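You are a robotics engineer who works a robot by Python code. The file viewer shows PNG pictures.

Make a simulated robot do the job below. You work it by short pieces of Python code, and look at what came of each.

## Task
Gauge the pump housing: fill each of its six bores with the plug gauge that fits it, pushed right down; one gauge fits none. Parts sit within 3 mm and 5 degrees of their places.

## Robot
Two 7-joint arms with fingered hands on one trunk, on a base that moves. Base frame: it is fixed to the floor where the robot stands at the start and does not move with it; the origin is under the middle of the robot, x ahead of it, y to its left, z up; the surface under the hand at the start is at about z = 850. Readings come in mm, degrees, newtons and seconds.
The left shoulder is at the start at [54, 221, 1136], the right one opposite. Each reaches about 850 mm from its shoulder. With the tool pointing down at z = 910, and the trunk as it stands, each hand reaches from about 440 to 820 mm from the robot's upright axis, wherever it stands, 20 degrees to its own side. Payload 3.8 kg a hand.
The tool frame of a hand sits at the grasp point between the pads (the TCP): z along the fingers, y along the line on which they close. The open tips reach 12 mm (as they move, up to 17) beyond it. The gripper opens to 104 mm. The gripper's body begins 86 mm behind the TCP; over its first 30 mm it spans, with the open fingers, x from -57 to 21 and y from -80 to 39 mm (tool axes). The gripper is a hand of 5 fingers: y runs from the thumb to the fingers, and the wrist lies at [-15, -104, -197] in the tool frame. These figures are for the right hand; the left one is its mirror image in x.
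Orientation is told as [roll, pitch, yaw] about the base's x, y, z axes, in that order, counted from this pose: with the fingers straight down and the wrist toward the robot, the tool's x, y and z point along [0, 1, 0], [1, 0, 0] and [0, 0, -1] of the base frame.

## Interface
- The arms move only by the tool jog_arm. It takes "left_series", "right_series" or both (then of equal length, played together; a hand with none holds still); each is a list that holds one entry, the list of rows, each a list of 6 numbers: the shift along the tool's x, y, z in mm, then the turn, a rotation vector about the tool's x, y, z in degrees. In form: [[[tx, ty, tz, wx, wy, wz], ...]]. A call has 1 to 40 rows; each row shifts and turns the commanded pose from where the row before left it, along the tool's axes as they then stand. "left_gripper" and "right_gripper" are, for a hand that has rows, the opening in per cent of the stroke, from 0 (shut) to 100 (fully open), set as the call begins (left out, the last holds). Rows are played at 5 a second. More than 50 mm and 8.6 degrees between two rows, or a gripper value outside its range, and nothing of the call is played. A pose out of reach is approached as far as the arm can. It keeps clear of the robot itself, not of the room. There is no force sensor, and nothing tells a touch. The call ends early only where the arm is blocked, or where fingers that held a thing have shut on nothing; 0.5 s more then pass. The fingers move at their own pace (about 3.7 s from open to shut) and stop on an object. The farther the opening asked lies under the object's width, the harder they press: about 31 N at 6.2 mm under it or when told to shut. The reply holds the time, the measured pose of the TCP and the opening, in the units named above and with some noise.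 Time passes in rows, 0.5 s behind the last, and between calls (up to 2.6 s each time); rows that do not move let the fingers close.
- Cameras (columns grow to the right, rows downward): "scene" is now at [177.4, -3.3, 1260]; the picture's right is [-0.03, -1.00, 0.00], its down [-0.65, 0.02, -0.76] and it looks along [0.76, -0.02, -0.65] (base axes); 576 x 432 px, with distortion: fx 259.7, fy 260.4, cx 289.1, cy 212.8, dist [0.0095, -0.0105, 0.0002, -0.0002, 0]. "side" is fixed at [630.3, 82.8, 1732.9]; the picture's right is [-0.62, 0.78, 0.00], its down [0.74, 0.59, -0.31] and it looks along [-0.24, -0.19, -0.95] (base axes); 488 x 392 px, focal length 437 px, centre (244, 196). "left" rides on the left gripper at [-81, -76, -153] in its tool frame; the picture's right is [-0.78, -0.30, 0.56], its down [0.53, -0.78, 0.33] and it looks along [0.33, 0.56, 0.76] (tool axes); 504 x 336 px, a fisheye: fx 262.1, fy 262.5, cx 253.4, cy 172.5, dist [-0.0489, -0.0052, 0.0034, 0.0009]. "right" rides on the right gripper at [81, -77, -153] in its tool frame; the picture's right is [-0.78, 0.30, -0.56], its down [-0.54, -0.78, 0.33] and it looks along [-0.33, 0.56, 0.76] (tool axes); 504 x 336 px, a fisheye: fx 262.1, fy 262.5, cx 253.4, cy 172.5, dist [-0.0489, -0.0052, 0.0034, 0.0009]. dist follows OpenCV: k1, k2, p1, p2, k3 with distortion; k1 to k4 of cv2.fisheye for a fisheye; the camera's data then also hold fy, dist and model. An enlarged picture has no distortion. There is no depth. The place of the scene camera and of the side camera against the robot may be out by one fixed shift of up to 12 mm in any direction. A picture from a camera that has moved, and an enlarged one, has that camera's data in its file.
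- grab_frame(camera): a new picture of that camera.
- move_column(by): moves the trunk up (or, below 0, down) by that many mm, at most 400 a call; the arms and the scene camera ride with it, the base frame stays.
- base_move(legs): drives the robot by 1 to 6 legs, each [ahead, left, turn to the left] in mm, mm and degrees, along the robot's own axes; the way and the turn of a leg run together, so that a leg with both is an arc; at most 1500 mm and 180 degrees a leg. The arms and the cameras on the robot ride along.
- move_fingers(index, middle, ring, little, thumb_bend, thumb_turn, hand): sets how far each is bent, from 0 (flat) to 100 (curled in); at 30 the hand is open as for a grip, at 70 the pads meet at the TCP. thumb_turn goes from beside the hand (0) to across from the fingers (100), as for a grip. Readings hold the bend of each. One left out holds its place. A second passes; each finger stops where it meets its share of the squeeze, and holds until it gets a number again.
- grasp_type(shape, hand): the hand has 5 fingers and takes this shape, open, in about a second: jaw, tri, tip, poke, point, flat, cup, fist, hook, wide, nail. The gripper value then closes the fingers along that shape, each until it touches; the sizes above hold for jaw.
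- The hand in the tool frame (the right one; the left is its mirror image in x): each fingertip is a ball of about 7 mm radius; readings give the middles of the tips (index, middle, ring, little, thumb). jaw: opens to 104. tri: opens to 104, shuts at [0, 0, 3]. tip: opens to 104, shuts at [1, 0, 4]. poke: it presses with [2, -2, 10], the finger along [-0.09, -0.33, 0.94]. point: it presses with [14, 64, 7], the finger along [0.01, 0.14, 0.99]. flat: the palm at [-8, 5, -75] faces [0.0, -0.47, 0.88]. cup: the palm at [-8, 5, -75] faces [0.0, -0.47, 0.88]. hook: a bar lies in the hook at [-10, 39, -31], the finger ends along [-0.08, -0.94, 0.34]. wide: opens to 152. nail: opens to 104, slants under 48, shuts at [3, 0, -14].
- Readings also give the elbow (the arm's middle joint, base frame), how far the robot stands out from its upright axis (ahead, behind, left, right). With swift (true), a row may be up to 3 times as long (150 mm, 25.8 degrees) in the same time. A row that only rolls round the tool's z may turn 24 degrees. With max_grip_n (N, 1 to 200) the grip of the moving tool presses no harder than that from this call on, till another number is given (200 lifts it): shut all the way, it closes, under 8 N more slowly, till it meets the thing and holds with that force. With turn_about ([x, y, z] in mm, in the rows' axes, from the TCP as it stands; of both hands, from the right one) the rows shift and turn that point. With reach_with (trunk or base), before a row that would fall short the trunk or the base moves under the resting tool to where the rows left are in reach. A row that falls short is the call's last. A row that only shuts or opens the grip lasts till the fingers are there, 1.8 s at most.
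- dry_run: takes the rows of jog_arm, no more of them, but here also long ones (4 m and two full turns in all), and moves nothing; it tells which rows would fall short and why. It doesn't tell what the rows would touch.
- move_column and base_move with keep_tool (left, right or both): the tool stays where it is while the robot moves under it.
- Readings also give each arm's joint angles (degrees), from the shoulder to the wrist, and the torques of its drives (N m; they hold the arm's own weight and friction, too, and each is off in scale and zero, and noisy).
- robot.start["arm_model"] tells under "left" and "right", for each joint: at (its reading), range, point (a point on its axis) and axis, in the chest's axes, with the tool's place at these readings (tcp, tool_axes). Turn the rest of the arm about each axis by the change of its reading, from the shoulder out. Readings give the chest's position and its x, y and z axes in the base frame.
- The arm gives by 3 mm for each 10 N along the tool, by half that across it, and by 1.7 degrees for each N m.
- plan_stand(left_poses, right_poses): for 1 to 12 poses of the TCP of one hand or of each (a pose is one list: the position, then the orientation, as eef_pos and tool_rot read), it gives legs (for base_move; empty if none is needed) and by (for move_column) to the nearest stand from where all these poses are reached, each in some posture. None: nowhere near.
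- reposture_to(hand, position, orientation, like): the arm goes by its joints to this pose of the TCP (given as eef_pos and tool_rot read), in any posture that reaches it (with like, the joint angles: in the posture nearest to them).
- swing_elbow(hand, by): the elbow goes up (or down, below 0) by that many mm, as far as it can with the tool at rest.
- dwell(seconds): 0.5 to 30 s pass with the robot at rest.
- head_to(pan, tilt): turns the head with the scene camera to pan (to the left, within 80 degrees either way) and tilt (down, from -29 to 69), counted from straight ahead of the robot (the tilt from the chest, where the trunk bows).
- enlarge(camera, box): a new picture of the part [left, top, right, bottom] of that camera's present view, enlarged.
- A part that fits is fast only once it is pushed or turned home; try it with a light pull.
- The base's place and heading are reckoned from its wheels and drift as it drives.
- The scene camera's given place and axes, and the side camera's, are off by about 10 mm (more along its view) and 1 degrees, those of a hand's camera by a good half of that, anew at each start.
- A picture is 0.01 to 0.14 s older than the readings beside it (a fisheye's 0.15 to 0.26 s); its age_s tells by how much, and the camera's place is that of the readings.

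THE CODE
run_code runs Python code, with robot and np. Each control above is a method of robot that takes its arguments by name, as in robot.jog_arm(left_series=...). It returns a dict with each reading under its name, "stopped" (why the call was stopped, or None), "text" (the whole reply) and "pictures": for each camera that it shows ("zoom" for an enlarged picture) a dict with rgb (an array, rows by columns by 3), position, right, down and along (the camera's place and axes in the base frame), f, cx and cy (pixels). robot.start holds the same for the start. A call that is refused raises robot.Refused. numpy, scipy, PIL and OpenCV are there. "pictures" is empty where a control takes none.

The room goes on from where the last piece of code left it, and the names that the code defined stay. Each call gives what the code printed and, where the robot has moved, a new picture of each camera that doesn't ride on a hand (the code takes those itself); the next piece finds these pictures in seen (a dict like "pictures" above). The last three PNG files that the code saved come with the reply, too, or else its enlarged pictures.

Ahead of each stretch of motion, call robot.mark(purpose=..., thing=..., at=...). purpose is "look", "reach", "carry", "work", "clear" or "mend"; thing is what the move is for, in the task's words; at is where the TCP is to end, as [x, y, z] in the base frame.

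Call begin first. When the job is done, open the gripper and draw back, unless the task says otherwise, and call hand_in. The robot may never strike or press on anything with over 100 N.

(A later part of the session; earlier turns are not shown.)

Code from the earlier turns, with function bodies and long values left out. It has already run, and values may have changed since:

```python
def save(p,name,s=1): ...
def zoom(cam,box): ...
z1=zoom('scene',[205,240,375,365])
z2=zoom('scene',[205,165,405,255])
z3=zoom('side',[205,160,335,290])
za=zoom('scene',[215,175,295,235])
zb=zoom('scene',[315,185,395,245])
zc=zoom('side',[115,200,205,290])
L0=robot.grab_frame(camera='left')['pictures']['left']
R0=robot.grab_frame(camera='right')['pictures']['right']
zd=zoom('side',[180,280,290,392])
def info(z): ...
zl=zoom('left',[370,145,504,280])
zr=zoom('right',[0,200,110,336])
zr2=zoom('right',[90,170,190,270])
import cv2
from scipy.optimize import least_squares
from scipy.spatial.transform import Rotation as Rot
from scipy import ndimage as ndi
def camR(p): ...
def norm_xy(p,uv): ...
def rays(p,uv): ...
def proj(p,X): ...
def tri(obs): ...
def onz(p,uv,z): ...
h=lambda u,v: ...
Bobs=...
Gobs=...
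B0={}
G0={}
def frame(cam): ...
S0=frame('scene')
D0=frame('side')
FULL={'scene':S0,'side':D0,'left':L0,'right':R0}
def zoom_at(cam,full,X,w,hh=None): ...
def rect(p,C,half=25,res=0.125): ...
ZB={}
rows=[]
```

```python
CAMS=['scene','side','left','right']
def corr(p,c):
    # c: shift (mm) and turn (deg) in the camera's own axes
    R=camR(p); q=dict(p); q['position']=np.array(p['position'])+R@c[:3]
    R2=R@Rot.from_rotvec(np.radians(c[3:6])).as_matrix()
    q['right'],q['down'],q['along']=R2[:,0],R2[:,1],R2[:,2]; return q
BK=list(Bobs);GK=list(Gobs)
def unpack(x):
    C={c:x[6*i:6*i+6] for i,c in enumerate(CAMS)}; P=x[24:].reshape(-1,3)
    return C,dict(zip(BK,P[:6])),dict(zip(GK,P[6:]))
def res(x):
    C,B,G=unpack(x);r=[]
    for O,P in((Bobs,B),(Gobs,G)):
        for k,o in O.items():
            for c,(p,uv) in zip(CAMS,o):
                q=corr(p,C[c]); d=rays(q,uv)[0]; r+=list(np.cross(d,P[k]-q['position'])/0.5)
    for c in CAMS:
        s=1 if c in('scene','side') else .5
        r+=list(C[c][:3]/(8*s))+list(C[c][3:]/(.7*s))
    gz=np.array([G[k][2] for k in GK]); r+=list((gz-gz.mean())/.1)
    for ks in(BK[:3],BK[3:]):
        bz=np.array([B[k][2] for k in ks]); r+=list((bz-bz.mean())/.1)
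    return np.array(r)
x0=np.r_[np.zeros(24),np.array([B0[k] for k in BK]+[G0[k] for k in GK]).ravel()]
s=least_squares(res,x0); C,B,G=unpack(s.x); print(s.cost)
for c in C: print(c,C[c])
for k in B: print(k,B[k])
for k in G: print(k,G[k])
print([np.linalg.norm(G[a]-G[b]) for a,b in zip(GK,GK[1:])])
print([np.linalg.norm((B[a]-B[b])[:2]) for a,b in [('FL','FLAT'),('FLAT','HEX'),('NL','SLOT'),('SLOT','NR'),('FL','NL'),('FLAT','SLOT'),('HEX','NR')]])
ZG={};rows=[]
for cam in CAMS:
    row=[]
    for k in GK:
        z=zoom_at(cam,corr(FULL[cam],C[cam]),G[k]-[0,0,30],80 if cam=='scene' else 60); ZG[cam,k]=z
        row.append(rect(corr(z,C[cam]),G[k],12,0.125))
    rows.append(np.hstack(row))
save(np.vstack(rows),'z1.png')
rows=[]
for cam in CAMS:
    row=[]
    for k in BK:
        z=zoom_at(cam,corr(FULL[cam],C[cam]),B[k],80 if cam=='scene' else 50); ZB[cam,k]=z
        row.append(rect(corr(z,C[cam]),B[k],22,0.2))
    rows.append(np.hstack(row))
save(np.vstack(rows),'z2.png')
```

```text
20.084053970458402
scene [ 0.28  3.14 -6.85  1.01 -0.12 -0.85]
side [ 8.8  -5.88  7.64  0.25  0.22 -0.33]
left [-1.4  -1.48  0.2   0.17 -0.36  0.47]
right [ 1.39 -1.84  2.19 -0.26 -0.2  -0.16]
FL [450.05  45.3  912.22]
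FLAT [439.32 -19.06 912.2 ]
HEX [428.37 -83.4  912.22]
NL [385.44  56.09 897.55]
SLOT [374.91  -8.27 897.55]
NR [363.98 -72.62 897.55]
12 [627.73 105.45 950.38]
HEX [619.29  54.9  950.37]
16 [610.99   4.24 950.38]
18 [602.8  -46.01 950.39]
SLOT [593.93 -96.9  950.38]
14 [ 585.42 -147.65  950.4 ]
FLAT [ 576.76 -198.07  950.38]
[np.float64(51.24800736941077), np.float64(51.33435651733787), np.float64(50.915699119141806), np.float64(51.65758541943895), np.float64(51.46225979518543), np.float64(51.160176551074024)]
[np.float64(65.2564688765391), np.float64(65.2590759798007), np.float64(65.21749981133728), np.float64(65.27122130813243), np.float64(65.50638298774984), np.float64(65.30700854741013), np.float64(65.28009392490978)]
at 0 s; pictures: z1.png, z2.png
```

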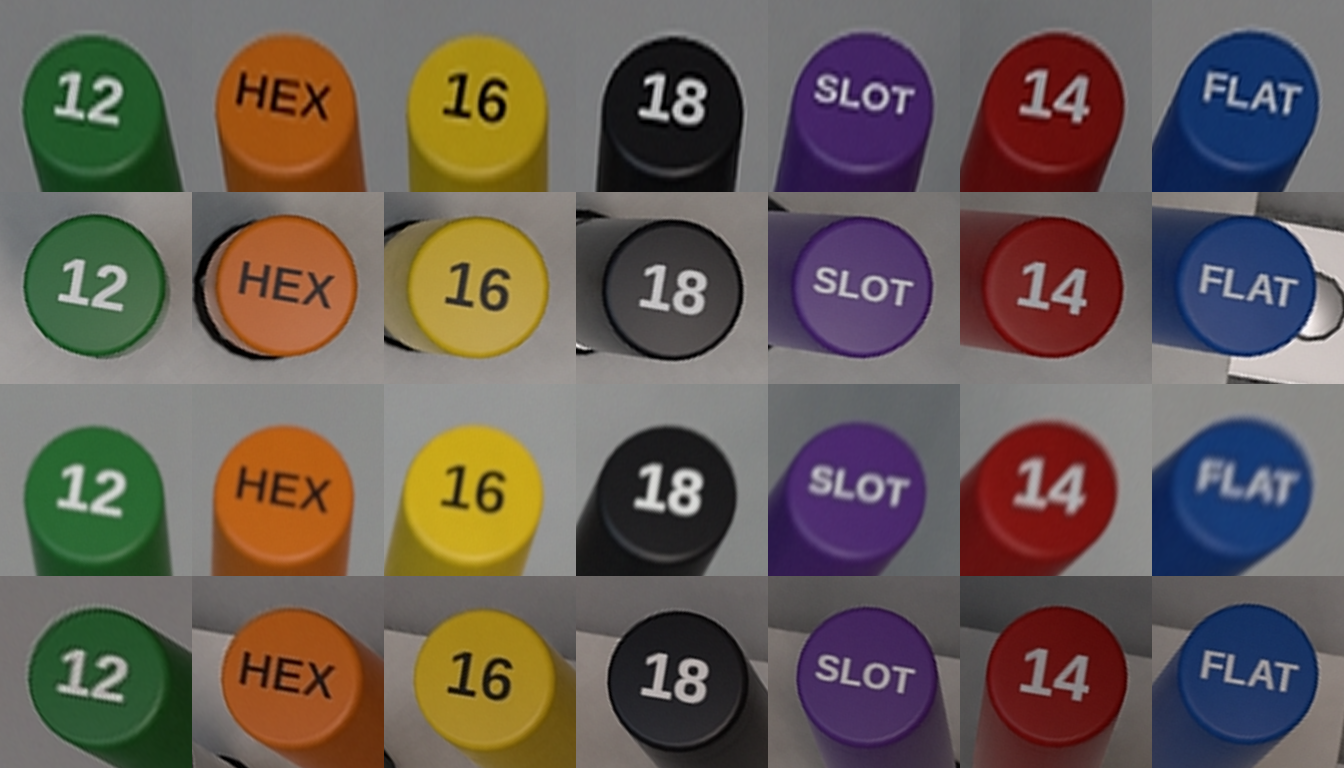

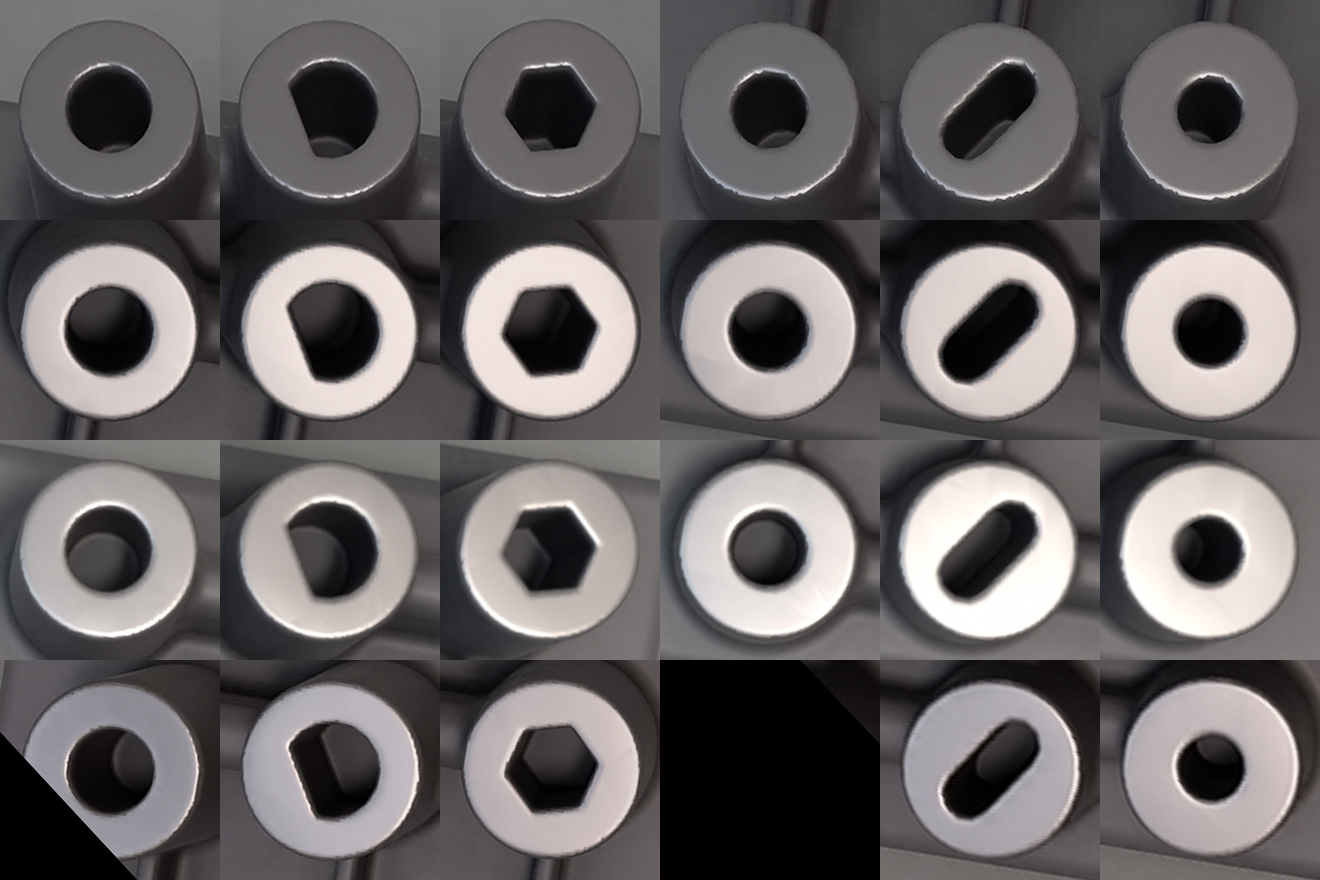

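```python
def samp(p,X,ch=None):
    sh=X.shape[:-1]; uv=proj(p,X.reshape(-1,3))
    im=p['rgb'].astype(float)
    H,W=im.shape[:2]; ok=((uv[:,0]>1)&(uv[:,0]<W-2)&(uv[:,1]>1)&(uv[:,1]<H-2)).reshape(sh)
    out=np.stack([ndi.map_coordinates(im[...,i],[uv[:,1],uv[:,0]],order=1,mode='nearest') for i in range(3)],-1).reshape(sh+(3,))
    return out,ok
def outline(kind,par):
    P=[];N=[]
    def arc(c,r,a0,a1,n):
        for a in np.radians(np.linspace(a0,a1,n)): e=np.array([np.cos(a),np.sin(a)]);P.append(c+r*e);N.append(e)
    def seg(a,d,hl,n):
        a=np.radians(a);e=np.array([np.cos(a),np.sin(a)]);t=np.array([-e[1],e[0]])
        for s in np.linspace(-hl,hl,n): P.append(d*e+s*t);N.append(e)
    O=np.zeros(2)
    if kind=='round': arc(O,par,0,355,72)
    if kind=='hex':
        for i in range(6): seg(60*i,par,par*.45,12)
    if kind=='flat':
        r,d=par;a=np.degrees(np.arccos(d/r)); arc(O,r,a+8,360-a-8,50); seg(0,d,np.sqrt(r*r-d*d)*.82,24)
    if kind=='slot': # long axis along local y
        r,hl=par; seg(0,r,hl,20);seg(180,r,hl,20);arc(np.array([0,hl]),r,10,170,16);arc(np.array([0,-hl]),r,190,350,16)
    return np.array(P),np.array(N)
def R2(a): a=np.radians(a);return np.array([[np.cos(a),-np.sin(a)],[np.sin(a),np.cos(a)]])
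def fit_outline(p,Cc,kind,par,ang,win=1.5,sign=1,iters=2,fitang=True,ret=False):
    Cc=np.array(Cc,float).copy();off=0
    P0,N0=outline(kind,par)
    for it in range(iters):
        P=P0@R2(ang).T;N=N0@R2(ang).T;t=np.arange(-win,win+.01,.05)+off
        XY=Cc[:2]+P[:,None]+t[None,:,None]*N[:,None]
        I,ok=samp(p,np.concatenate([XY,np.full(XY.shape[:2]+(1,),Cc[2])],-1)); ok=ok.all(1)
        if ok.sum()<len(ok)*.6: return None
        if sign:
            g=I.mean(-1); top=np.median(g[ok][:,-1 if sign>0 else 0]); g=np.minimum(g,top)
            g=ndi.gaussian_filter1d(g,4,axis=1,order=1,mode='nearest')*sign
        else: g=np.linalg.norm(ndi.gaussian_filter1d(I,3,axis=1,order=1,mode='nearest'),axis=-1)
        e=t[g.argmax(1)]; ok&=g.max(1)>.25*np.median(g.max(1))
        A=np.c_[N,np.ones(len(N)),np.radians(1)*(P[:,0]*N[:,1]-P[:,1]*N[:,0])]
        if kind=='round' or not fitang: A=A[:,:3]
        s=least_squares(lambda x:(A@x-e)[ok],np.linalg.lstsq(A[ok],e[ok],rcond=None)[0],loss='soft_l1',f_scale=.15)
        Cc[:2]+=s.x[:2];off=s.x[2]
        if A.shape[1]>3: ang+=s.x[3]
        win=min(win,1.0)
    if ret: return Cc,ang,off,s.fun
    return Cc,ang,off,float(np.sqrt(np.mean(s.fun**2)))
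BS={'FL':['round',8.5,0],'FLAT':['flat',(9.7,5.9),108.4],'HEX':['hex',8.5,4],'NL':['round',7.5,0],'SLOT':['slot',(5,7),46],'NR':['round',6.5,0]}
for k in BK:
    for cam in CAMS:
        f=fit_outline(corr(ZB[cam,k],C[cam]),B[k],*BS[k],iters=3)
        if f: print(k,cam,f[0]-B[k],np.round(f[1:],2))
# label templates from the side view, centred on the top circle
TPL={}
for k in GK:
    p=corr(ZG['side',k],C['side'])
    f=fit_outline(p,G[k],'round',8.0,0,win=.7,sign=-1); print(k,f[0]-G[k],np.round(f[1:],2))
    TPL[k]=rect(p,f[0],12,0.125)
save(np.hstack([TPL[k] for k in GK]),'z1.png')
```

```text
FL scene [0.03 0.21 0.  ] [0.   0.13 0.07]
FL side [-0.18  0.2   0.  ] [0.   0.47 0.15]
FL left [0.09 0.37 0.  ] [0.   0.17 0.07]
FL right [-0.18 -0.15  0.  ] [0.   0.32 0.15]
FLAT scene [-0.02  0.21  0.  ] [110.08  -0.01   0.08]
FLAT side [-0.38  0.29  0.  ] [110.61   0.39   0.13]
FLAT left [-0.22  0.5   0.  ] [111.25   0.11   0.19]
FLAT right [-0.18 -0.02  0.  ] [110.73   0.24   0.15]
HEX scene [ 0.26 -0.05  0.  ] [ 5.44 -0.33  0.08]
HEX side [-0.18  0.09  0.  ] [5.19 0.17 0.15]
HEX left [0.07 0.15 0.  ] [ 5.55 -0.28  0.19]
HEX right [ 0.21 -0.35  0.  ] [ 5.99 -0.07  0.14]
NL scene [-0.1   0.14  0.  ] [0.   0.1  0.12]
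NL side [-0.27  0.33  0.  ] [0.   0.53 0.18]
NL left [0.18 0.46 0.  ] [0.   0.38 0.25]
SLOT scene [-0.4   0.22  0.  ] [45.83 -0.09  0.28]
SLOT side [-0.29  0.25  0.  ] [46.57  0.43  0.24]
SLOT left [-0.2   0.65  0.  ] [45.46  0.24  0.23]
SLOT right [ 0.15 -0.3   0.  ] [46.37  0.03  0.18]
NR scene [-0.15  0.1   0.  ] [0.   0.06 0.12]
NR side [-0.33  0.19  0.  ] [0.   0.77 0.23]
NR left [-0.27  0.49  0.  ] [0.   0.66 0.24]
NR right [ 0.39 -0.24  0.  ] [0.   0.33 0.16]
12 [0.29 0.2  0.  ] [0.   0.23 0.03]
HEX [0.26 0.22 0.  ] [0.   0.28 0.11]
16 [0.06 0.32 0.  ] [0.   0.32 0.04]
18 [-0.39 -0.12  0.  ] [0.   0.15 0.04]
SLOT [0.01 0.23 0.  ] [0.   0.22 0.06]
14 [-0.04  0.48  0.  ] [0.   0.19 0.08]
FLAT [0.15 0.29 0.  ] [0.   0.2  0.08]
at 0 s; pictures: z1.png
```

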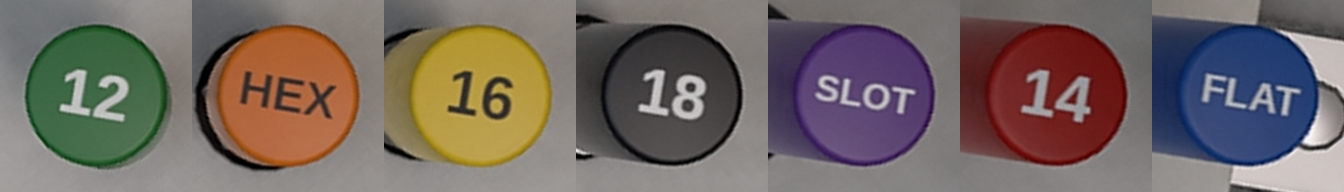

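```python
yy,xx=np.mgrid[:192,:192]; MASK=(((xx-95.5)**2+(yy-95.5)**2)<57**2)
def match_label(p,k,X,search=3):
    half=12+search; im=rect(p,X,half,0.125).astype(np.float32).mean(-1)
    t=TPL[k].astype(np.float32).mean(-1)
    im=cv2.GaussianBlur(im,(0,0),1.2);t=cv2.GaussianBlur(t,(0,0),1.2)
    m=cv2.matchTemplate(im,t,cv2.TM_CCOEFF_NORMED,mask=MASK.astype(np.float32)); m[~np.isfinite(m)]=0
    i,j=np.unravel_index(m.argmax(),m.shape)
    if min(i,j)<1 or max(i,j)>m.shape[0]-2: return None,0
    di=(m[i-1,j]-m[i+1,j])/(2*(m[i-1,j]-2*m[i,j]+m[i+1,j]));dj=(m[i,j-1]-m[i,j+1])/(2*(m[i,j-1]-2*m[i,j]+m[i,j+1]))
    c=(m.shape[0]-1)/2
    return np.array([X[0]-(i+di-c)*.125,X[1]-(j+dj-c)*.125,X[2]]),float(m[i,j])
def fit_line(p,A,Bp,win=1.5,n=25):
    # horizontal edge from A to Bp; gives two points on the found edge
    d=(Bp-A);d=d/np.linalg.norm(d);N=np.array([-d[1],d[0],0]);s=np.linspace(0,1,n);t=np.arange(-win,win+.01,.05)
    X=A+(Bp-A)*s[:,None,None]+t[None,:,None]*N
    I,ok=samp(p,X)
    if not ok.all(): return None
    I=ndi.gaussian_filter1d(I,1.5,axis=0,mode='nearest')
    g=np.linalg.norm(ndi.gaussian_filter1d(I,5,axis=1,order=1,mode='nearest'),axis=-1);e=t[g.argmax(1)]
    q=least_squares(lambda x:x[0]+x[1]*s-e,[np.median(e),0],loss='soft_l1',f_scale=.1)
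    return A+q.x[0]*N,Bp+q.x.sum()*N,float(np.sqrt(np.mean(q.fun**2))),float(np.median(e)),N
# rack corners
cs=lambda p,c:corr(p,C[c])
K={}
K['nl']=tri([(cs(za,'scene'),h(75,681)),(cs(zd,'side'),h(718,526))])[0]
K['fl']=tri([(cs(za,'scene'),h(182,477)),(cs(zd,'side'),h(574,665))])[0]
K['nr']=tri([(cs(zb,'scene'),h(1047,810)),(cs(zc,'side'),h(374,112)),(cs(zr2,'right'),h(753,790))])[0]
K['fr']=tri([(cs(zb,'scene'),h(1003,575)),(cs(zc,'side'),h(200,252)),(cs(zr2,'right'),h(896,588))])[0]
print(K)
KN={'nl':('nr','fl'),'fl':('fr','nl'),'nr':('nl','fr'),'fr':('fl','nr')}
def fit_corner(p,k,K,win=1.5):
    A=[];b=[];rm=[]
    for j,o in enumerate(KN[k]):
        d=K[o]-K[k];d[2]=0;d/=np.linalg.norm(d)
        f=fit_line(p,K[k]+2*d,K[k]+(14 if j==0 else 9)*d,win)
        if f is None: return None,9
        A.append(f[4][:2]);b.append(f[3]);rm.append(f[2])
    return K[k]+np.r_[np.linalg.solve(A,b),0],max(rm)
ZK={};rows=[]
for cam in CAMS:
    row=[]
    for k in K:
        z=zoom_at(cam,cs(FULL[cam],cam),K[k],80 if cam=='scene' else 50); ZK[cam,k]=z
        f=fit_corner(cs(z,cam),k,K); print(cam,k,None if f[0] is None else f[0]-K[k],round(f[1],2))
        im=rect(cs(z,cam),K[k] if f[0] is None else f[0],12,0.1); cv2.drawMarker(im,(120,120),(255,0,0),cv2.MARKER_CROSS,5); row.append(im)
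    rows.append(np.hstack(row))
save(np.vstack(rows),'z1.png')
for k in GK:
    print(k,[(lambda f:(np.round((f[0]-G[k])[:2],2),round(f[1],2)))(match_label(cs(ZG[cam,k],cam),k,G[k])) for cam in CAMS])
```

```text
{'nl': array([607.01, 137.8 , 870.5 ]), 'fl': array([657.32, 129.42, 870.84]), 'nr': array([ 546.54, -221.89,  871.25]), 'fr': array([ 596.61, -230.05,  871.78])}
scene nl [0.1  0.59 0.  ] 0.02
scene fl [-0.21  0.54  0.  ] 0.35
scene nr [-0.14 -0.53  0.  ] 0.09
scene fr [ 0.06 -0.52  0.  ] 0.35
side nl [0.03 0.5  0.  ] 0.02
side fl [0.17 0.38 0.  ] 0.02
side nr [-0.12  0.17  0.  ] 0.02
side fr [0.24 0.21 0.  ] 0.03
left nl [-0.97 -0.04  0.  ] 0.04
left fl [-1.16 -0.26  0.  ] 0.29
left nr [-0.61 -0.31  0.  ] 0.02
left fr [ 0.62 -1.11  0.  ] 0.68
right nl [-0.23  0.44  0.  ] 0.02
right fl [-0.3 -0.   0. ] 0.56
right nr [ 0.34 -0.11  0.  ] 0.01
right fr [ 0.3  -0.05  0.  ] 0.79
12 [(array([-0.36,  0.72]), 0.98), (array([0.29, 0.21]), 1.0), (array([-1.4 ,  0.34]), 0.98), (array([-0.55,  0.2 ]), 0.98)]
HEX [(array([-0.17,  0.55]), 0.94), (array([0.26, 0.22]), 1.0), (array([-1.34,  0.57]), 0.96), (array([-0.53,  0.1 ]), 0.99)]
16 [(array([-0.31,  0.59]), 0.96), (array([0.06, 0.32]), 0.99), (array([-1.24,  0.85]), 0.98), (array([-0.62,  0.03]), 0.99)]
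18 [(array([-0.55, -0.06]), 0.97), (array([-0.39, -0.12]), 1.0), (array([-1.37,  0.44]), 0.96), (array([-0.95, -0.31]), 0.99)]
SLOT [(array([-0.02,  0.09]), 0.95), (array([0.01, 0.23]), 1.0), (array([-0.92,  0.75]), 0.92), (array([-0.42, -0.01]), 0.98)]
14 [(array([-0.02,  0.19]), 0.98), (array([-0.05,  0.47]), 1.0), (array([-0.74,  0.81]), 0.94), (array([-0.36,  0.2 ]), 0.99)]
FLAT [(array([ 0.18, -0.2 ]), 0.96), (array([0.15, 0.29]), 1.0), (array([-0.34,  0.38]), 0.86), (array([-0.04,  0.17]), 0.99)]
at 0 s; pictures: z1.png
```

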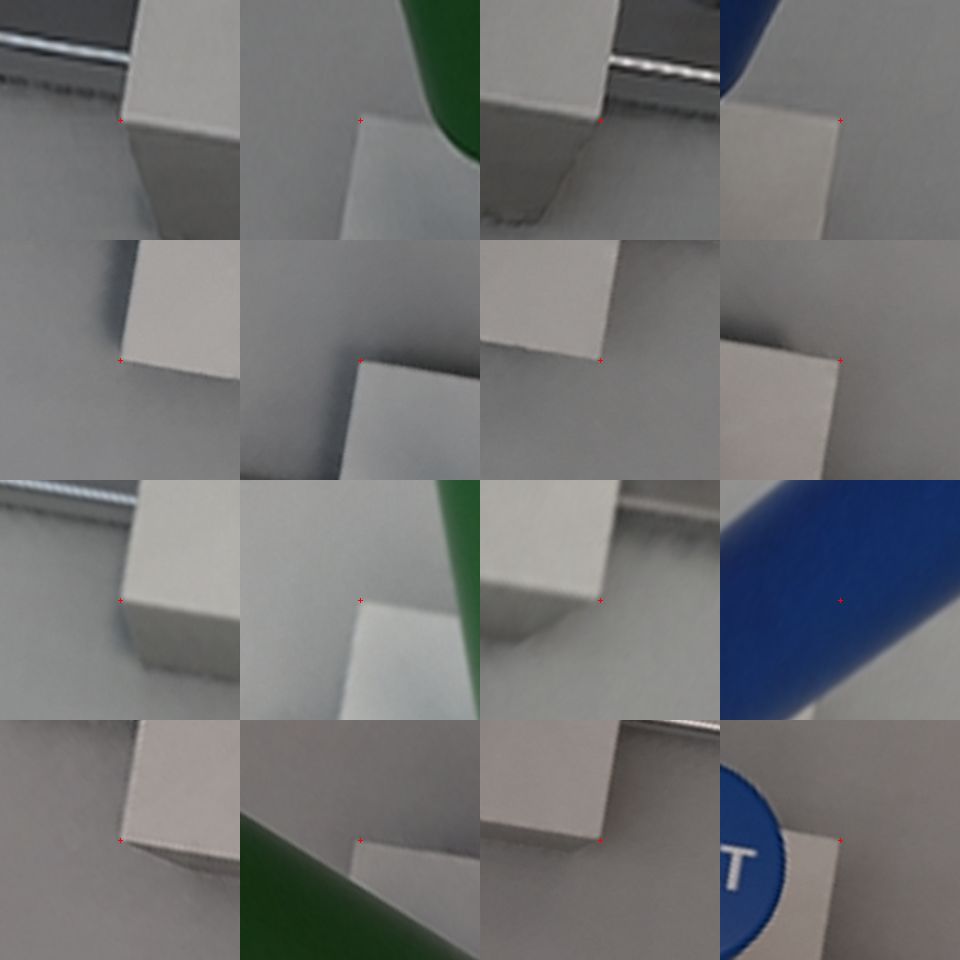

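```python
VIEWS=[]
def camxy(p,X): c=(X-p['position'])@camR(p); return c[:2]/c[2]
def pose_only(p): return {k:np.array(p[k],float) for k in('position','right','down','along')}
BS={'FL':['round',8.7,0],'FLAT':['flat',(9.8,6.0),110.5],'HEX':['hex',8.3,5.5],'NL':['round',7.7,0],'SLOT':['slot',(5.1,7),45.6],'NR':['round',6.7,0]}
for cam in CAMS:
    ob=[]
    for k in BK:
        p=cs(ZB[cam,k],cam); f=fit_outline(p,B[k],*BS[k],iters=3,fitang=False)
        if f: ob.append((('B',k),camxy(p,f[0]),.15))
    for k in GK:
        p=cs(ZG[cam,k],cam); f=match_label(p,k,G[k]); ob.append((('G',k),camxy(p,f[0]),.06))
    for k in K:
        p=cs(ZK[cam,k],cam); f=fit_corner(p,k,K)
        if f[1]<.15: ob.append((('K',k),camxy(p,f[0]),.1))
    VIEWS.append(dict(cam=cam,pose=pose_only(FULL[cam]),obs=ob))
GRID={'FL':(.5,1),'FLAT':(.5,0),'HEX':(.5,-1),'NL':(-.5,1),'SLOT':(-.5,0),'NR':(-.5,-1)}
KG={'nl':(-.5,.5),'fl':(.5,.5),'nr':(-.5,-.5),'fr':(.5,-.5)}
def world(w):
    W={}
    for k,g in GRID.items(): W['B',k]=np.r_[w[:2]+R2(w[3])@np.array(g)*w[4],w[2]+(w[5] if g[0]>0 else 0)]
    for k,g in KG.items(): W['K',k]=np.r_[w[6:8]+R2(w[9])@(np.array(g)*w[10:12]),w[8]]
    for i,k in enumerate(GK): W['G',k]=np.r_[w[13+2*i:15+2*i],w[12]]
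    return W
wv=np.r_[407,-13.6,897.5,-9.5,65.3,14.7,602,-46,871,-9.5,51,365,950.4,np.array([G[k][:2] for k in GK]).ravel()]
FS={c:0. for c in CAMS}
def bundle(fsig=1e-5,pitch=None,verbose=True):
    global wv,C,B,G,K,FS
    nw=len(wv)
    def res(x,det=False):
        W=world(x[:nw]);Cc={c:x[nw+7*i:nw+7*i+7] for i,c in enumerate(CAMS)};r=[];D=[]
        for i,v in enumerate(VIEWS):
            e=x[nw+28+6*i:nw+34+6*i]; q=corr(v['pose'],Cc[v['cam']][:6]+e)
            c=(np.array([W[o[0]] for o in v['obs']])-q['position'])@camR(q)
            m=np.c_[np.array([o[1] for o in v['obs']])*(1+Cc[v['cam']][6]/100),np.ones(len(c))]; m/=np.linalg.norm(m,axis=1)[:,None]
            d=np.cross(m,c); D.append(np.linalg.norm(d,axis=1))
            r+=list((d/np.array([o[2] for o in v['obs']])[:,None]).ravel())+list(e[:3]/.4)+list(e[3:]/.08)
        for c in CAMS:
            s=1 if c in('scene','side') else .5
            r+=list(Cc[c][:3]/(7*s))+list(Cc[c][3:6]/(.7*s))+[Cc[c][6]/fsig]
        if pitch: r.append((x[4]-pitch)/.02)
        return D if det else np.array(r)
    x0=np.r_[wv,np.concatenate([np.r_[C[c],0] for c in CAMS]),np.concatenate([v.get('e',np.zeros(6)) for v in VIEWS])]
    s=least_squares(res,x0,loss='soft_l1',f_scale=2.5,x_scale='jac');x=s.x;wv=x[:nw];W=world(wv)
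    sd=np.sqrt(np.diag(np.linalg.pinv(s.jac.T@s.jac,rcond=1e-18)))
    C={c:x[nw+7*i:nw+7*i+6] for i,c in enumerate(CAMS)};FS={c:x[nw+7*i+6] for i,c in enumerate(CAMS)}
    for i,v in enumerate(VIEWS): v['e']=x[nw+28+6*i:nw+34+6*i]
    B={k:W['B',k] for k in BK};G={k:W['G',k] for k in GK};K={k:W['K',k] for k in KG}
    if verbose:
        print('cost',s.cost,'housing',wv[:6],'sd',sd[:6],'rack',wv[6:13])
        for c in C: print(c,C[c],round(FS[c],3))
        for v,d in zip(VIEWS,res(x,True)): print(v['cam'],v['e'],len(d),'rms %.2f max %.2f'%(np.sqrt(np.mean(d**2)),d.max()))
bundle(1.0); bundle()
for k in G: print(k,G[k],R2(-wv[9])@(G[k][:2]-wv[6:8]))
```

```text
cost 21.486194088103755 housing [407.75 -13.02 893.59  -9.58  65.76  15.21] sd [2.68 2.33 5.83 0.24 0.82 0.32] rack [604.37 -46.29 866.01  -9.55  51.59 368.58 946.43]
scene [-0.08  3.15 -6.66  0.8  -0.11 -0.73] -0.104
side [13.68 -7.11  5.94  0.05 -0.14 -0.22] 0.086
left [ 0.07 -1.29 -0.34  0.2  -0.69  0.52] -0.03
right [ 1.16 -3.32  2.63 -0.41 -0.05 -0.13] -0.055
scene [-0.    0.01 -0.02  0.01 -0.   -0.01] 15 rms 0.05 max 0.06
side [ 0.04 -0.02  0.02  0.   -0.   -0.  ] 17 rms 0.08 max 0.18
left [ 0.   -0.02 -0.    0.01 -0.03  0.02] 15 rms 0.09 max 0.16
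right [ 0.01 -0.04  0.03 -0.02 -0.   -0.01] 14 rms 0.07 max 0.18
cost 21.659205788751905 housing [407.69 -13.   894.07  -9.58  65.69  15.18] sd [2.67 2.33 5.65 0.24 0.77 0.31] rack [604.11 -46.23 866.57  -9.55  51.55 368.19 946.88]
scene [-0.1   3.2  -6.06  0.83 -0.11 -0.73] -0.0
side [13.82 -7.31  5.67  0.05 -0.15 -0.22] 0.0
left [ 0.08 -1.3  -0.41  0.2  -0.7   0.52] -0.0
right [ 1.11 -3.29  2.62 -0.41 -0.06 -0.13] -0.0
scene [-0.    0.01 -0.02  0.01 -0.   -0.01] 15 rms 0.05 max 0.07
side [ 0.04 -0.02  0.02  0.   -0.   -0.  ] 17 rms 0.07 max 0.17
left [ 0.   -0.02 -0.01  0.01 -0.03  0.02] 15 rms 0.09 max 0.17
right [ 0.01 -0.04  0.03 -0.02 -0.   -0.01] 14 rms 0.07 max 0.19
12 [629.81 106.97 946.88] [ -0.08 155.35]
HEX [621.25  56.01 946.88] [ -0.06 103.67]
16 [612.71   5.06 946.88] [-0.03 52.01]
18 [604.05 -46.03 946.88] [-0.09  0.2 ]
SLOT [595.5  -97.   946.88] [ -0.06 -51.5 ]
14 [ 586.88 -147.95  946.88] [  -0.11 -103.17]
FLAT [ 578.35 -198.96  946.88] [  -0.05 -154.88]
at 0 s; pictures: none, as the robot has not moved
```

```python
bundle(pitch=66.03)
for k in B: print(k,B[k])
for k in G: print(k,G[k])
def vrect(p,top,ax=(0,0,-1),s0=-10,s1=105,half=16,res=.125):
    ax=np.array(ax,float);v=top-p['position'];n=np.cross(ax,v);n/=np.linalg.norm(n)
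    s=np.arange(s0,s1,res);t=np.arange(-half,half,res)+res/2
    X=top+s[:,None,None]*ax+t[None,:,None]*n
    uv=proj(p,X.reshape(-1,3)).reshape(len(s),len(t),2).astype(np.float32)
    return cv2.remap(p['rgb'],uv[...,0],uv[...,1],cv2.INTER_CUBIC)
ims=[vrect(cs(ZG['scene',k],'scene'),G[k],half=14) for k in GK]
im=np.clip(np.hstack(ims)*1.5,0,255).astype(np.uint8)
for s_ in range(0,105,10):
    y=int((s_+10)*8); 
    for j in range(7): cv2.line(im,(j*224,y),(j*224+12,y),(255,0,0))
    cv2.putText(im,str(s_),(14,y+4),0,.4,(255,0,0))
save(im,'z1.png')
rows=[]
for d in(22,25,28):
    row=[]
    for cam,k in[('scene','FLAT'),('scene','HEX'),('right','HEX'),('scene','NL'),('scene','SLOT'),('left','HEX')]:
        p=cs(ZB[cam,k],cam);im=np.clip(rect(p,B[k]-[0,0,d],14,.125)*2.,0,255).astype(np.uint8)
        P,N=outline(*BS[k][:2]);P=(P-.3*N)@R2(BS[k][2]).T
        for q in P: cv2.circle(im,(int(round(111.5-q[1]*8)),int(round(111.5-q[0]*8))),0,(255,0,0))
        row.append(im)
    rows.append(np.hstack(row))
save(np.vstack(rows),'z2.png')
```

```text
cost 21.755769081611927 housing [407.6  -13.01 891.81  -9.58  66.03  15.25] sd [2.67 2.34 2.34 0.24 0.02 0.26] rack [605.02 -46.42 864.17  -9.56  51.81 370.08 944.89]
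scene [-0.11  4.31 -6.8   0.83 -0.11 -0.73] -0.0
side [13.59 -6.91  3.42  0.05 -0.15 -0.22] 0.0
left [-0.01 -0.8  -0.2   0.2  -0.7   0.52] -0.0
right [ 1.59 -3.22  3.12 -0.41 -0.06 -0.13] -0.0
scene [-0.    0.01 -0.02  0.01 -0.   -0.01] 15 rms 0.05 max 0.07
side [ 0.04 -0.02  0.01  0.   -0.   -0.  ] 17 rms 0.08 max 0.17
left [-0.   -0.01 -0.    0.01 -0.03  0.02] 15 rms 0.09 max 0.17
right [ 0.02 -0.04  0.04 -0.02 -0.   -0.01] 14 rms 0.07 max 0.19
FL [451.15  46.6  907.07]
FLAT [440.16 -18.51 907.07]
HEX [429.16 -83.62 907.07]
NL [386.04  57.59 891.81]
SLOT [375.05  -7.52 891.81]
NR [364.06 -72.62 891.81]
12 [630.86 107.57 944.89]
HEX [622.26  56.35 944.89]
16 [613.68   5.13 944.89]
18 [604.97 -46.21 944.89]
SLOT [596.37 -97.45 944.89]
14 [ 587.71 -148.66  944.89]
FLAT [ 579.13 -199.93  944.89]
at 0 s; pictures: z1.png, z2.png
```

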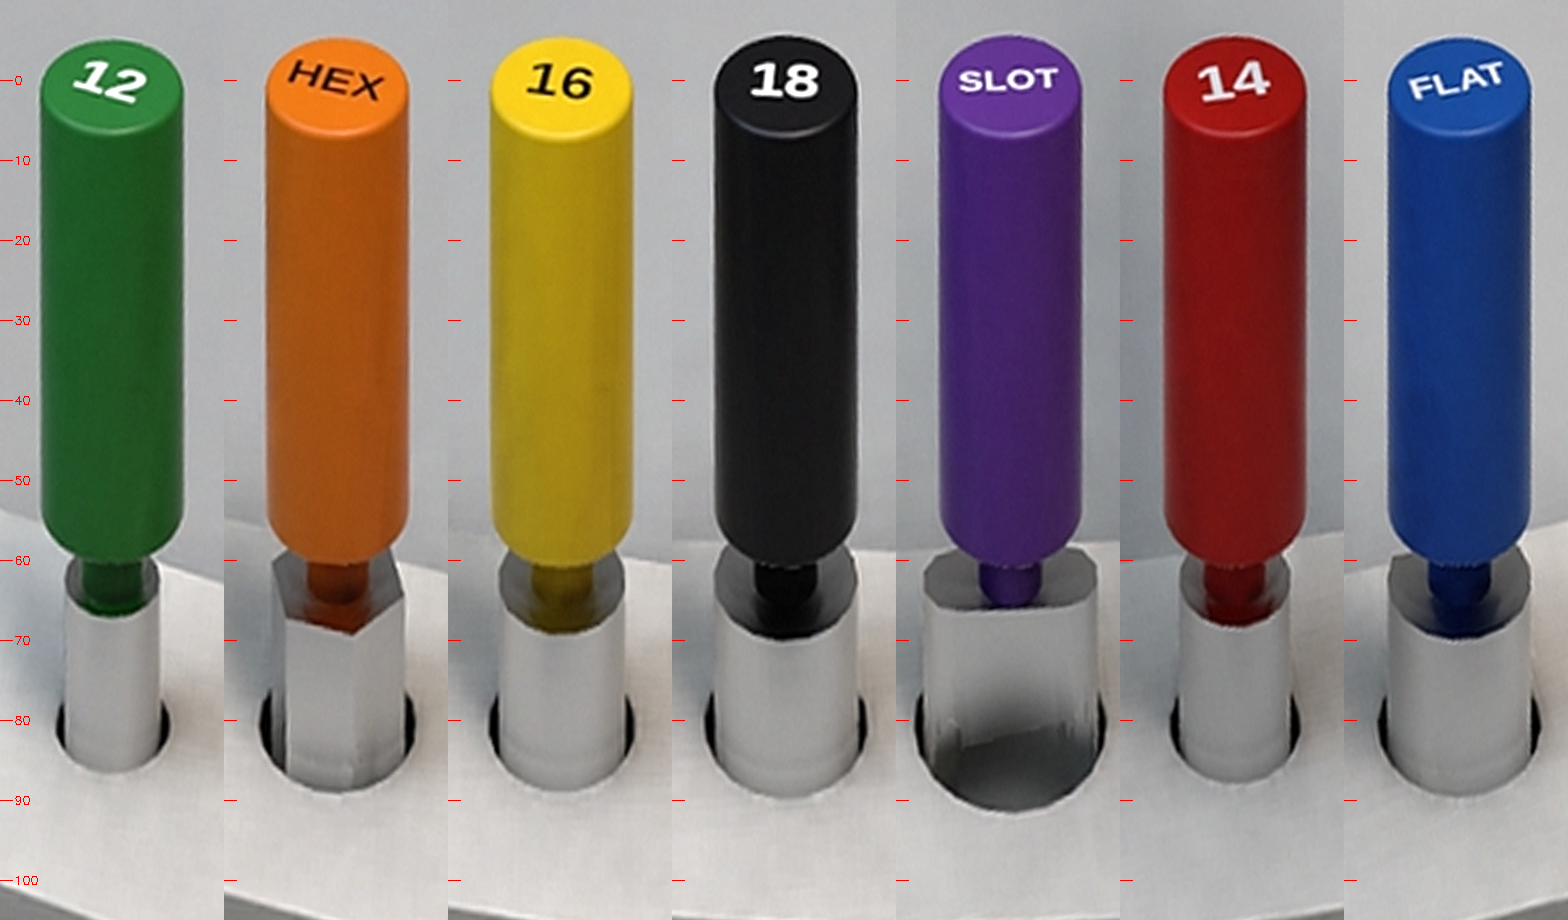

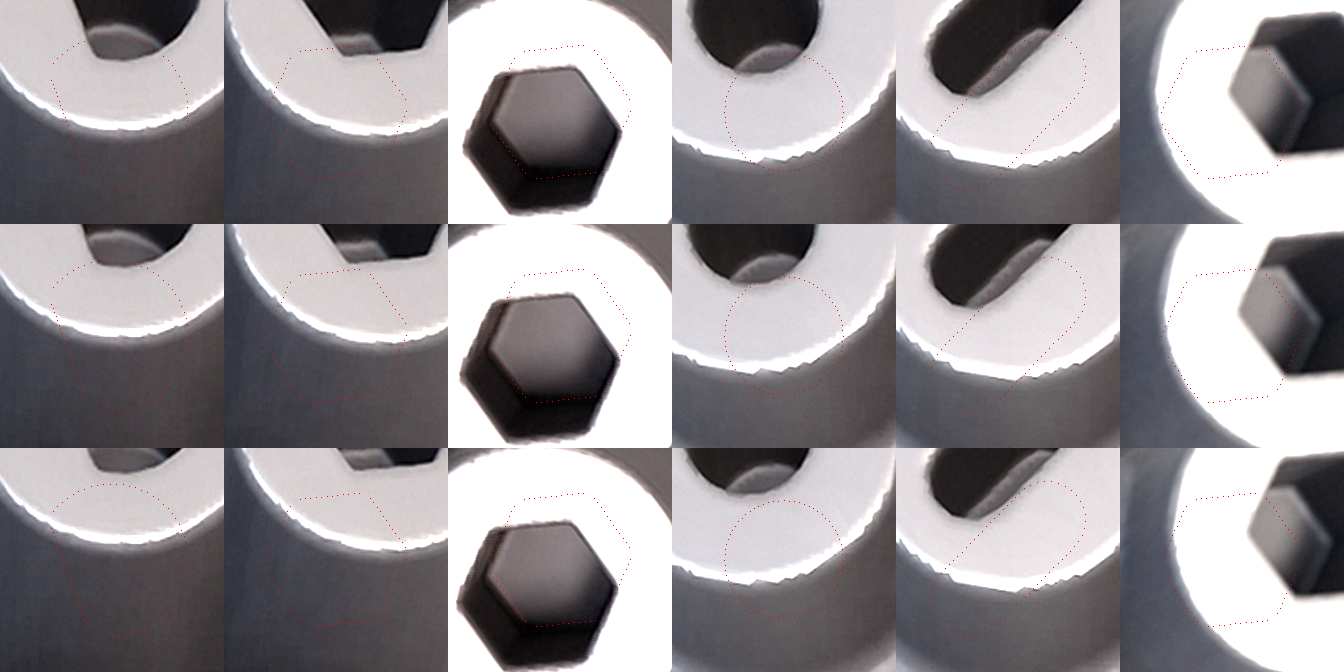

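```python
AM=robot.start['arm_model']
RT0=np.array([[0,1,0],[1,0,0],[0,0,-1.]]).T
def Rtool(rpy): return Rot.from_euler('xyz',rpy,degrees=True).as_matrix()@RT0
def rpy_of(R): return Rot.from_matrix(R@RT0.T).as_euler('xyz',degrees=True)
def fk(hand,q,chp,chR):
    m=AM[hand];R=np.eye(3);t=np.zeros(3);pts=[]
    for i in range(7):
        a=np.array(m['axis'][i]);p=np.array(m['point'][i]);Ri=Rot.from_rotvec(a/np.linalg.norm(a)*np.radians(q[i]-m['at'][i])).as_matrix()
        pts.append(chp+chR@(R@p+t)); t=R@(p-Ri@p)+t;R=R@Ri
    return chp+chR@(R@np.array(m['tcp'])+t),chR@R@np.array(m['tool_axes']).T,pts
CHP=np.array(robot.start['chest position']);CHR=np.array(robot.start['chest axes']).T
def ik(hand,P,R,q0,chp=None):
    chp=CHP if chp is None else chp
    rg=np.array(AM[hand]['range']);mid=rg.mean(1);hw=(rg[:,1]-rg[:,0])/2
    def r(q):
        p,Rq,_=fk(hand,q,chp,CHR); return np.r_[p-P,300*Rot.from_matrix(Rq@R.T).as_rotvec(),.3*((q-mid)/hw)**3]
    s=least_squares(r,np.clip(q0,rg[:,0]+.1,rg[:,1]-.1),bounds=(rg[:,0],rg[:,1]),max_nfev=60); return s.x,np.linalg.norm(s.fun[:6])
print(fk('right',AM['right']['at'],CHP,CHR)[:2])
import time;t0=time.time()
for name,P in [('gFLAT',G['FLAT']-[0,0,15]),('g12',G['12']-[0,0,15]),('gHEX',G['HEX']-[0,0,15]),('bFLAT',B['FLAT']+[0,0,70]),('bNR',B['NR']+[0,0,70]),('bNL',B['NL']+[0,0,70])]:
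    out=[]
    for yaw in range(-60,136,15):
        r=robot.plan_stand(right_poses=[list(map(float,P))+[0,0,yaw]])
        out.append((yaw,None if r is None else (r.get('legs'),r.get('by'))))
    print(name,out)
print(time.time()-t0,r)
```

```text
(array([ 566.59, -204.8 , 1158.16]), array([[-0.,  1., -0.],
       [ 1.,  0.,  0.],
       [ 0., -0., -1.]]))
gFLAT [(-60, ([], 0.0)), (-45, ([], 0.0)), (-30, ([], 0.0)), (-15, ([], 0.0)), (0, ([], 0.0)), (15, ([], 0.0)), (30, ([], 0.0)), (45, ([], 0.0)), (60, ([], 0.0)), (75, ([], -100.0)), (90, ([[75.0, 0.0, 0.0]], 0.0)), (105, ([[75.0, 0.0, 0.0]], 0.0)), (120, ([[75.0, 0.0, 0.0]], -100.0)), (135, ([[75.0, 0.0, 0.0], [0.0, 0.0, 15.0]], 0.0))]
g12 [(-60, ([[75.0, 75.0, 0.0], [0.0, 0.0, 15.0]], 0.0)), (-45, ([[75.0, 75.0, 0.0]], -100.0)), (-30, ([[75.0, 75.0, 0.0]], 0.0)), (-15, ([[75.0, 75.0, 0.0]], 0.0)), (0, ([[75.0, 75.0, 0.0]], 0.0)), (15, ([[75.0, 0.0, 0.0]], 0.0)), (30, ([[75.0, 0.0, 0.0]], 0.0)), (45, ([[75.0, 75.0, 0.0]], 0.0)), (60, ([[75.0, 75.0, 0.0]], 0.0)), (75, ([[75.0, 75.0, 0.0]], -100.0)), (90, ([[75.0, 75.0, 0.0], [0.0, 0.0, 15.0]], 0.0)), (105, ([[75.0, 75.0, 0.0], [0.0, 0.0, 15.0]], -100.0)), (120, ([[75.0, 0.0, 0.0], [0.0, 0.0, 30.0]], 0.0)), (135, ([[75.0, 75.0, 0.0], [0.0, 0.0, 30.0]], 0.0))]
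gHEX [(-60, ([[75.0, 75.0, 0.0]], -100.0)), (-45, ([[75.0, 75.0, 0.0]], 0.0)), (-30, ([[75.0, 75.0, 0.0]], 0.0)), (-15, ([[75.0, 0.0, 0.0]], 0.0)), (0, ([[75.0, 0.0, 0.0]], 0.0)), (15, ([[0.0, 75.0, 0.0]], 0.0)), (30, ([[75.0, 0.0, 0.0]], 0.0)), (45, ([[75.0, 0.0, 0.0]], 0.0)), (60, ([[75.0, 0.0, 0.0]], 0.0)), (75, ([[75.0, 75.0, 0.0]], 0.0)), (90, ([[75.0, 75.0, 0.0]], -100.0)), (105, ([[75.0, 75.0, 0.0], [0.0, 0.0, 15.0]], 0.0)), (120, ([[75.0, 75.0, 0.0], [0.0, 0.0, 15.0]], -100.0)), (135, ([[75.0, 0.0, 0.0], [0.0, 0.0, 30.0]], 0.0))]
bFLAT [(-60, ([], 0.0)), (-45, ([], 0.0)), (-30, ([], 0.0)), (-15, ([], 0.0)), (0, ([], 0.0)), (15, ([], 0.0)), (30, ([], 0.0)), (45, ([], 0.0)), (60, ([], 0.0)), (75, ([], 0.0)), (90, ([], 0.0)), (105, ([], 0.0)), (120, ([], 0.0)), (135, ([], 0.0))]
bNR [(-60, ([], 0.0)), (-45, ([], 0.0)), (-30, ([], 0.0)), (-15, ([], 0.0)), (0, ([], 100.0)), (15, ([], 100.0)), (30, ([], 100.0)), (45, ([], 0.0)), (60, ([], 0.0)), (75, ([], 0.0)), (90, ([], 0.0)), (105, ([], 0.0)), (120, ([], 0.0)), (135, ([], 0.0))]
bNL [(-60, ([], 0.0)), (-45, ([], 0.0)), (-30, ([], 0.0)), (-15, ([], 0.0)), (0, ([], 0.0)), (15, ([], 0.0)), (30, ([], 0.0)), (45, ([], 0.0)), (60, ([], 0.0)), (75, ([], 0.0)), (90, ([], 0.0)), (105, ([], 0.0)), (120, ([], 0.0)), (135, ([], 0.0))]
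38.64158654212952 {'stopped': None, 'text': 'legs: []\nby: 0.0', 'legs': [], 'by': 0.0, 'pictures': {}}
at 0 s; pictures: scene, side
```

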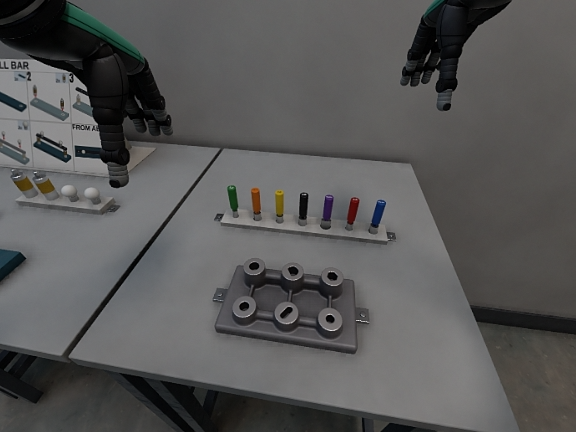

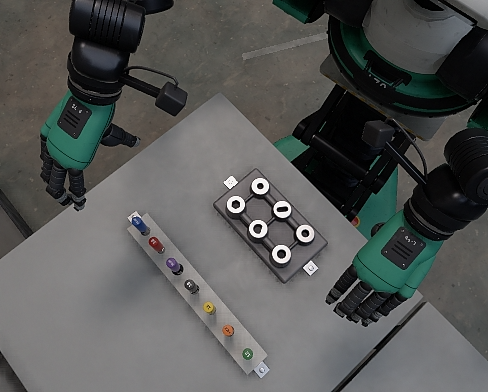

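```python
ST=dict(robot.start)
def tool(hand,st=None):
    st=st or ST; return np.array(st[hand+'_eef_pos'],float),Rtool(st[hand+'_tool_rot'])
def look(p,X,half=20,res=.125,up=(0,0,1)):
    v=X-p['position'];D=np.linalg.norm(v);v=v/D;r=np.cross(v,up);r/=np.linalg.norm(r);d=np.cross(v,r)
    n=int(2*half/res);a=(np.arange(n)-(n-1)/2)*res
    uv=proj(p,(X+a[:,None,None]*d+a[None,:,None]*r).reshape(-1,3)).reshape(n,n,2).astype(np.float32)
    return dict(rgb=cv2.remap(p['rgb'],uv[...,0],uv[...,1],cv2.INTER_CUBIC),position=p['position'],right=r,down=d,along=v,f=D/res,cx=(n-1)/2,cy=(n-1)/2)
def bright(im,g=.6): return (255*(im/255.)**g).astype(np.uint8)
print(robot.grab_frame(camera='right').keys())
rows=[]
for hand,sx in(('right',1),('left',-1)):
    P,R=tool(hand)
    for tip in([6*sx,58,3],[0,-59,2]):
        X=P+R@tip;row=[]
        for cam in('scene','side',hand):
            z=zoom_at(cam,cs(FULL[cam],cam),X,80); q=look(cs(z,cam),X,18,.15); im=bright(q['rgb'])
            cv2.circle(im,(120,120),int(7/.15),(255,0,0)); row.append(im)
        rows.append(np.hstack(row))
save(np.vstack([np.hstack(rows[:2]),np.hstack(rows[2:])]),'z1.png')
```

```text
dict_keys(['stopped', 'text', 'taken', 'pictures'])
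at 0 s; pictures: z1.png
```

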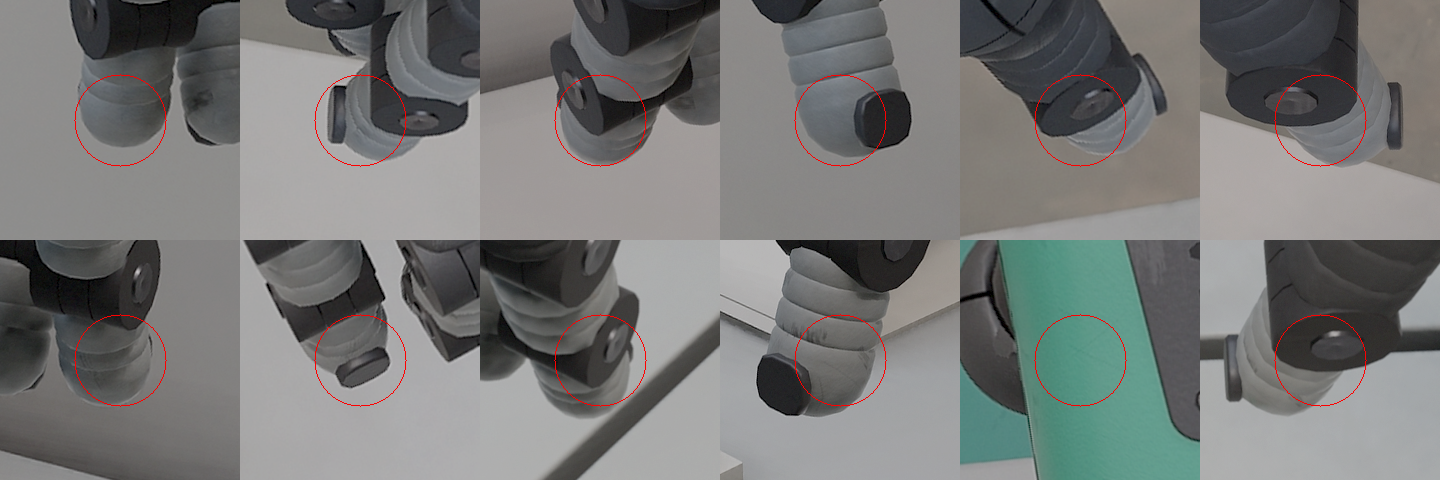

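```python
CMD={hd:(tool(hd)[0],Rtool([0,0,0])) for hd in('left','right')}
def rows_from(cur,poses):
    P,R=cur;rows=[]
    for P2,R2_ in poses:
        rows.append([float(v) for v in np.r_[R.T@(P2-P),np.degrees(Rot.from_matrix(R.T@R2_).as_rotvec())]]);P,R=P2,R2_
    return rows
def W_(P,yaw,dz=0): return (np.array(P,float)+[0,0,dz],Rtool([0,0,yaw]))
def dry(hand,poses):
    r=robot.dry_run(**{hand+'_series':[rows_from(CMD[hand],poses)]}); return r['text']
def job(g,b,y0,y1):
    return [W_(G[g],y0,30),W_(G[g],y0,-14),W_(G[g],y0,60),W_(B[b],y1,120),W_(B[b],y1,55),W_(B[b],y1,120)]
print(dry('right',job('14','NL',20,60)+job('SLOT','SLOT',10,65)+job('FLAT','FLAT',-30,90)))
print(dry('right',job('14','NL',30,70)+job('SLOT','SLOT',25,80)+job('FLAT','FLAT',-10,110)))
print(dry('left',job('12','NR',-20,-65)+job('HEX','HEX',-20,-65)+job('16','FL',-20,-30)))
print(dry('left',job('12','NR',-30,-75)+job('HEX','HEX',-35,-20)+job('16','FL',-10,-10)))
```

```text
right hand would fall short: row 16, 17, 18 (row 16: joint 7 at its end (1 is at the shoulder); short by 65.0 mm and 35.0 degrees; another posture of the arm reaches the last pose; with reach_with the robot looks for a place from which the rows are in reach)
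right fingertips at the last pose, as now bent (base frame): [[434.0, 40.0, 1025.0], [451.0, 41.0, 1024.0], [468.0, 41.0, 1028.0], [483.0, 39.0, 1047.0], [440.0, -77.0, 1026.0]]
right hand would fall short: row 10, 11, 12, 13, 16, 17, 18 (row 10: joint 7 at its end (1 is at the shoulder); short by 80.0 mm and 19.0 degrees; another posture of the arm reaches the last pose; with reach_with the robot looks for a place from which the rows are in reach)
right fingertips at the last pose, as now bent (base frame): [[414.0, 34.0, 1025.0], [430.0, 41.0, 1024.0], [446.0, 47.0, 1028.0], [461.0, 50.0, 1047.0], [460.0, -74.0, 1026.0]]
every row is in reach
left fingertips at the last pose, as now bent (base frame): [[497.0, 12.0, 1024.0], [507.0, 26.0, 1023.0], [516.0, 40.0, 1027.0], [521.0, 55.0, 1046.0], [399.0, 75.0, 1025.0]]
every row is in reach
left fingertips at the last pose, as now bent (base frame): [[506.0, 30.0, 1024.0], [510.0, 46.0, 1023.0], [514.0, 63.0, 1027.0], [514.0, 78.0, 1046.0], [392.0, 56.0, 1025.0]]
at 0 s; pictures: scene, side
```

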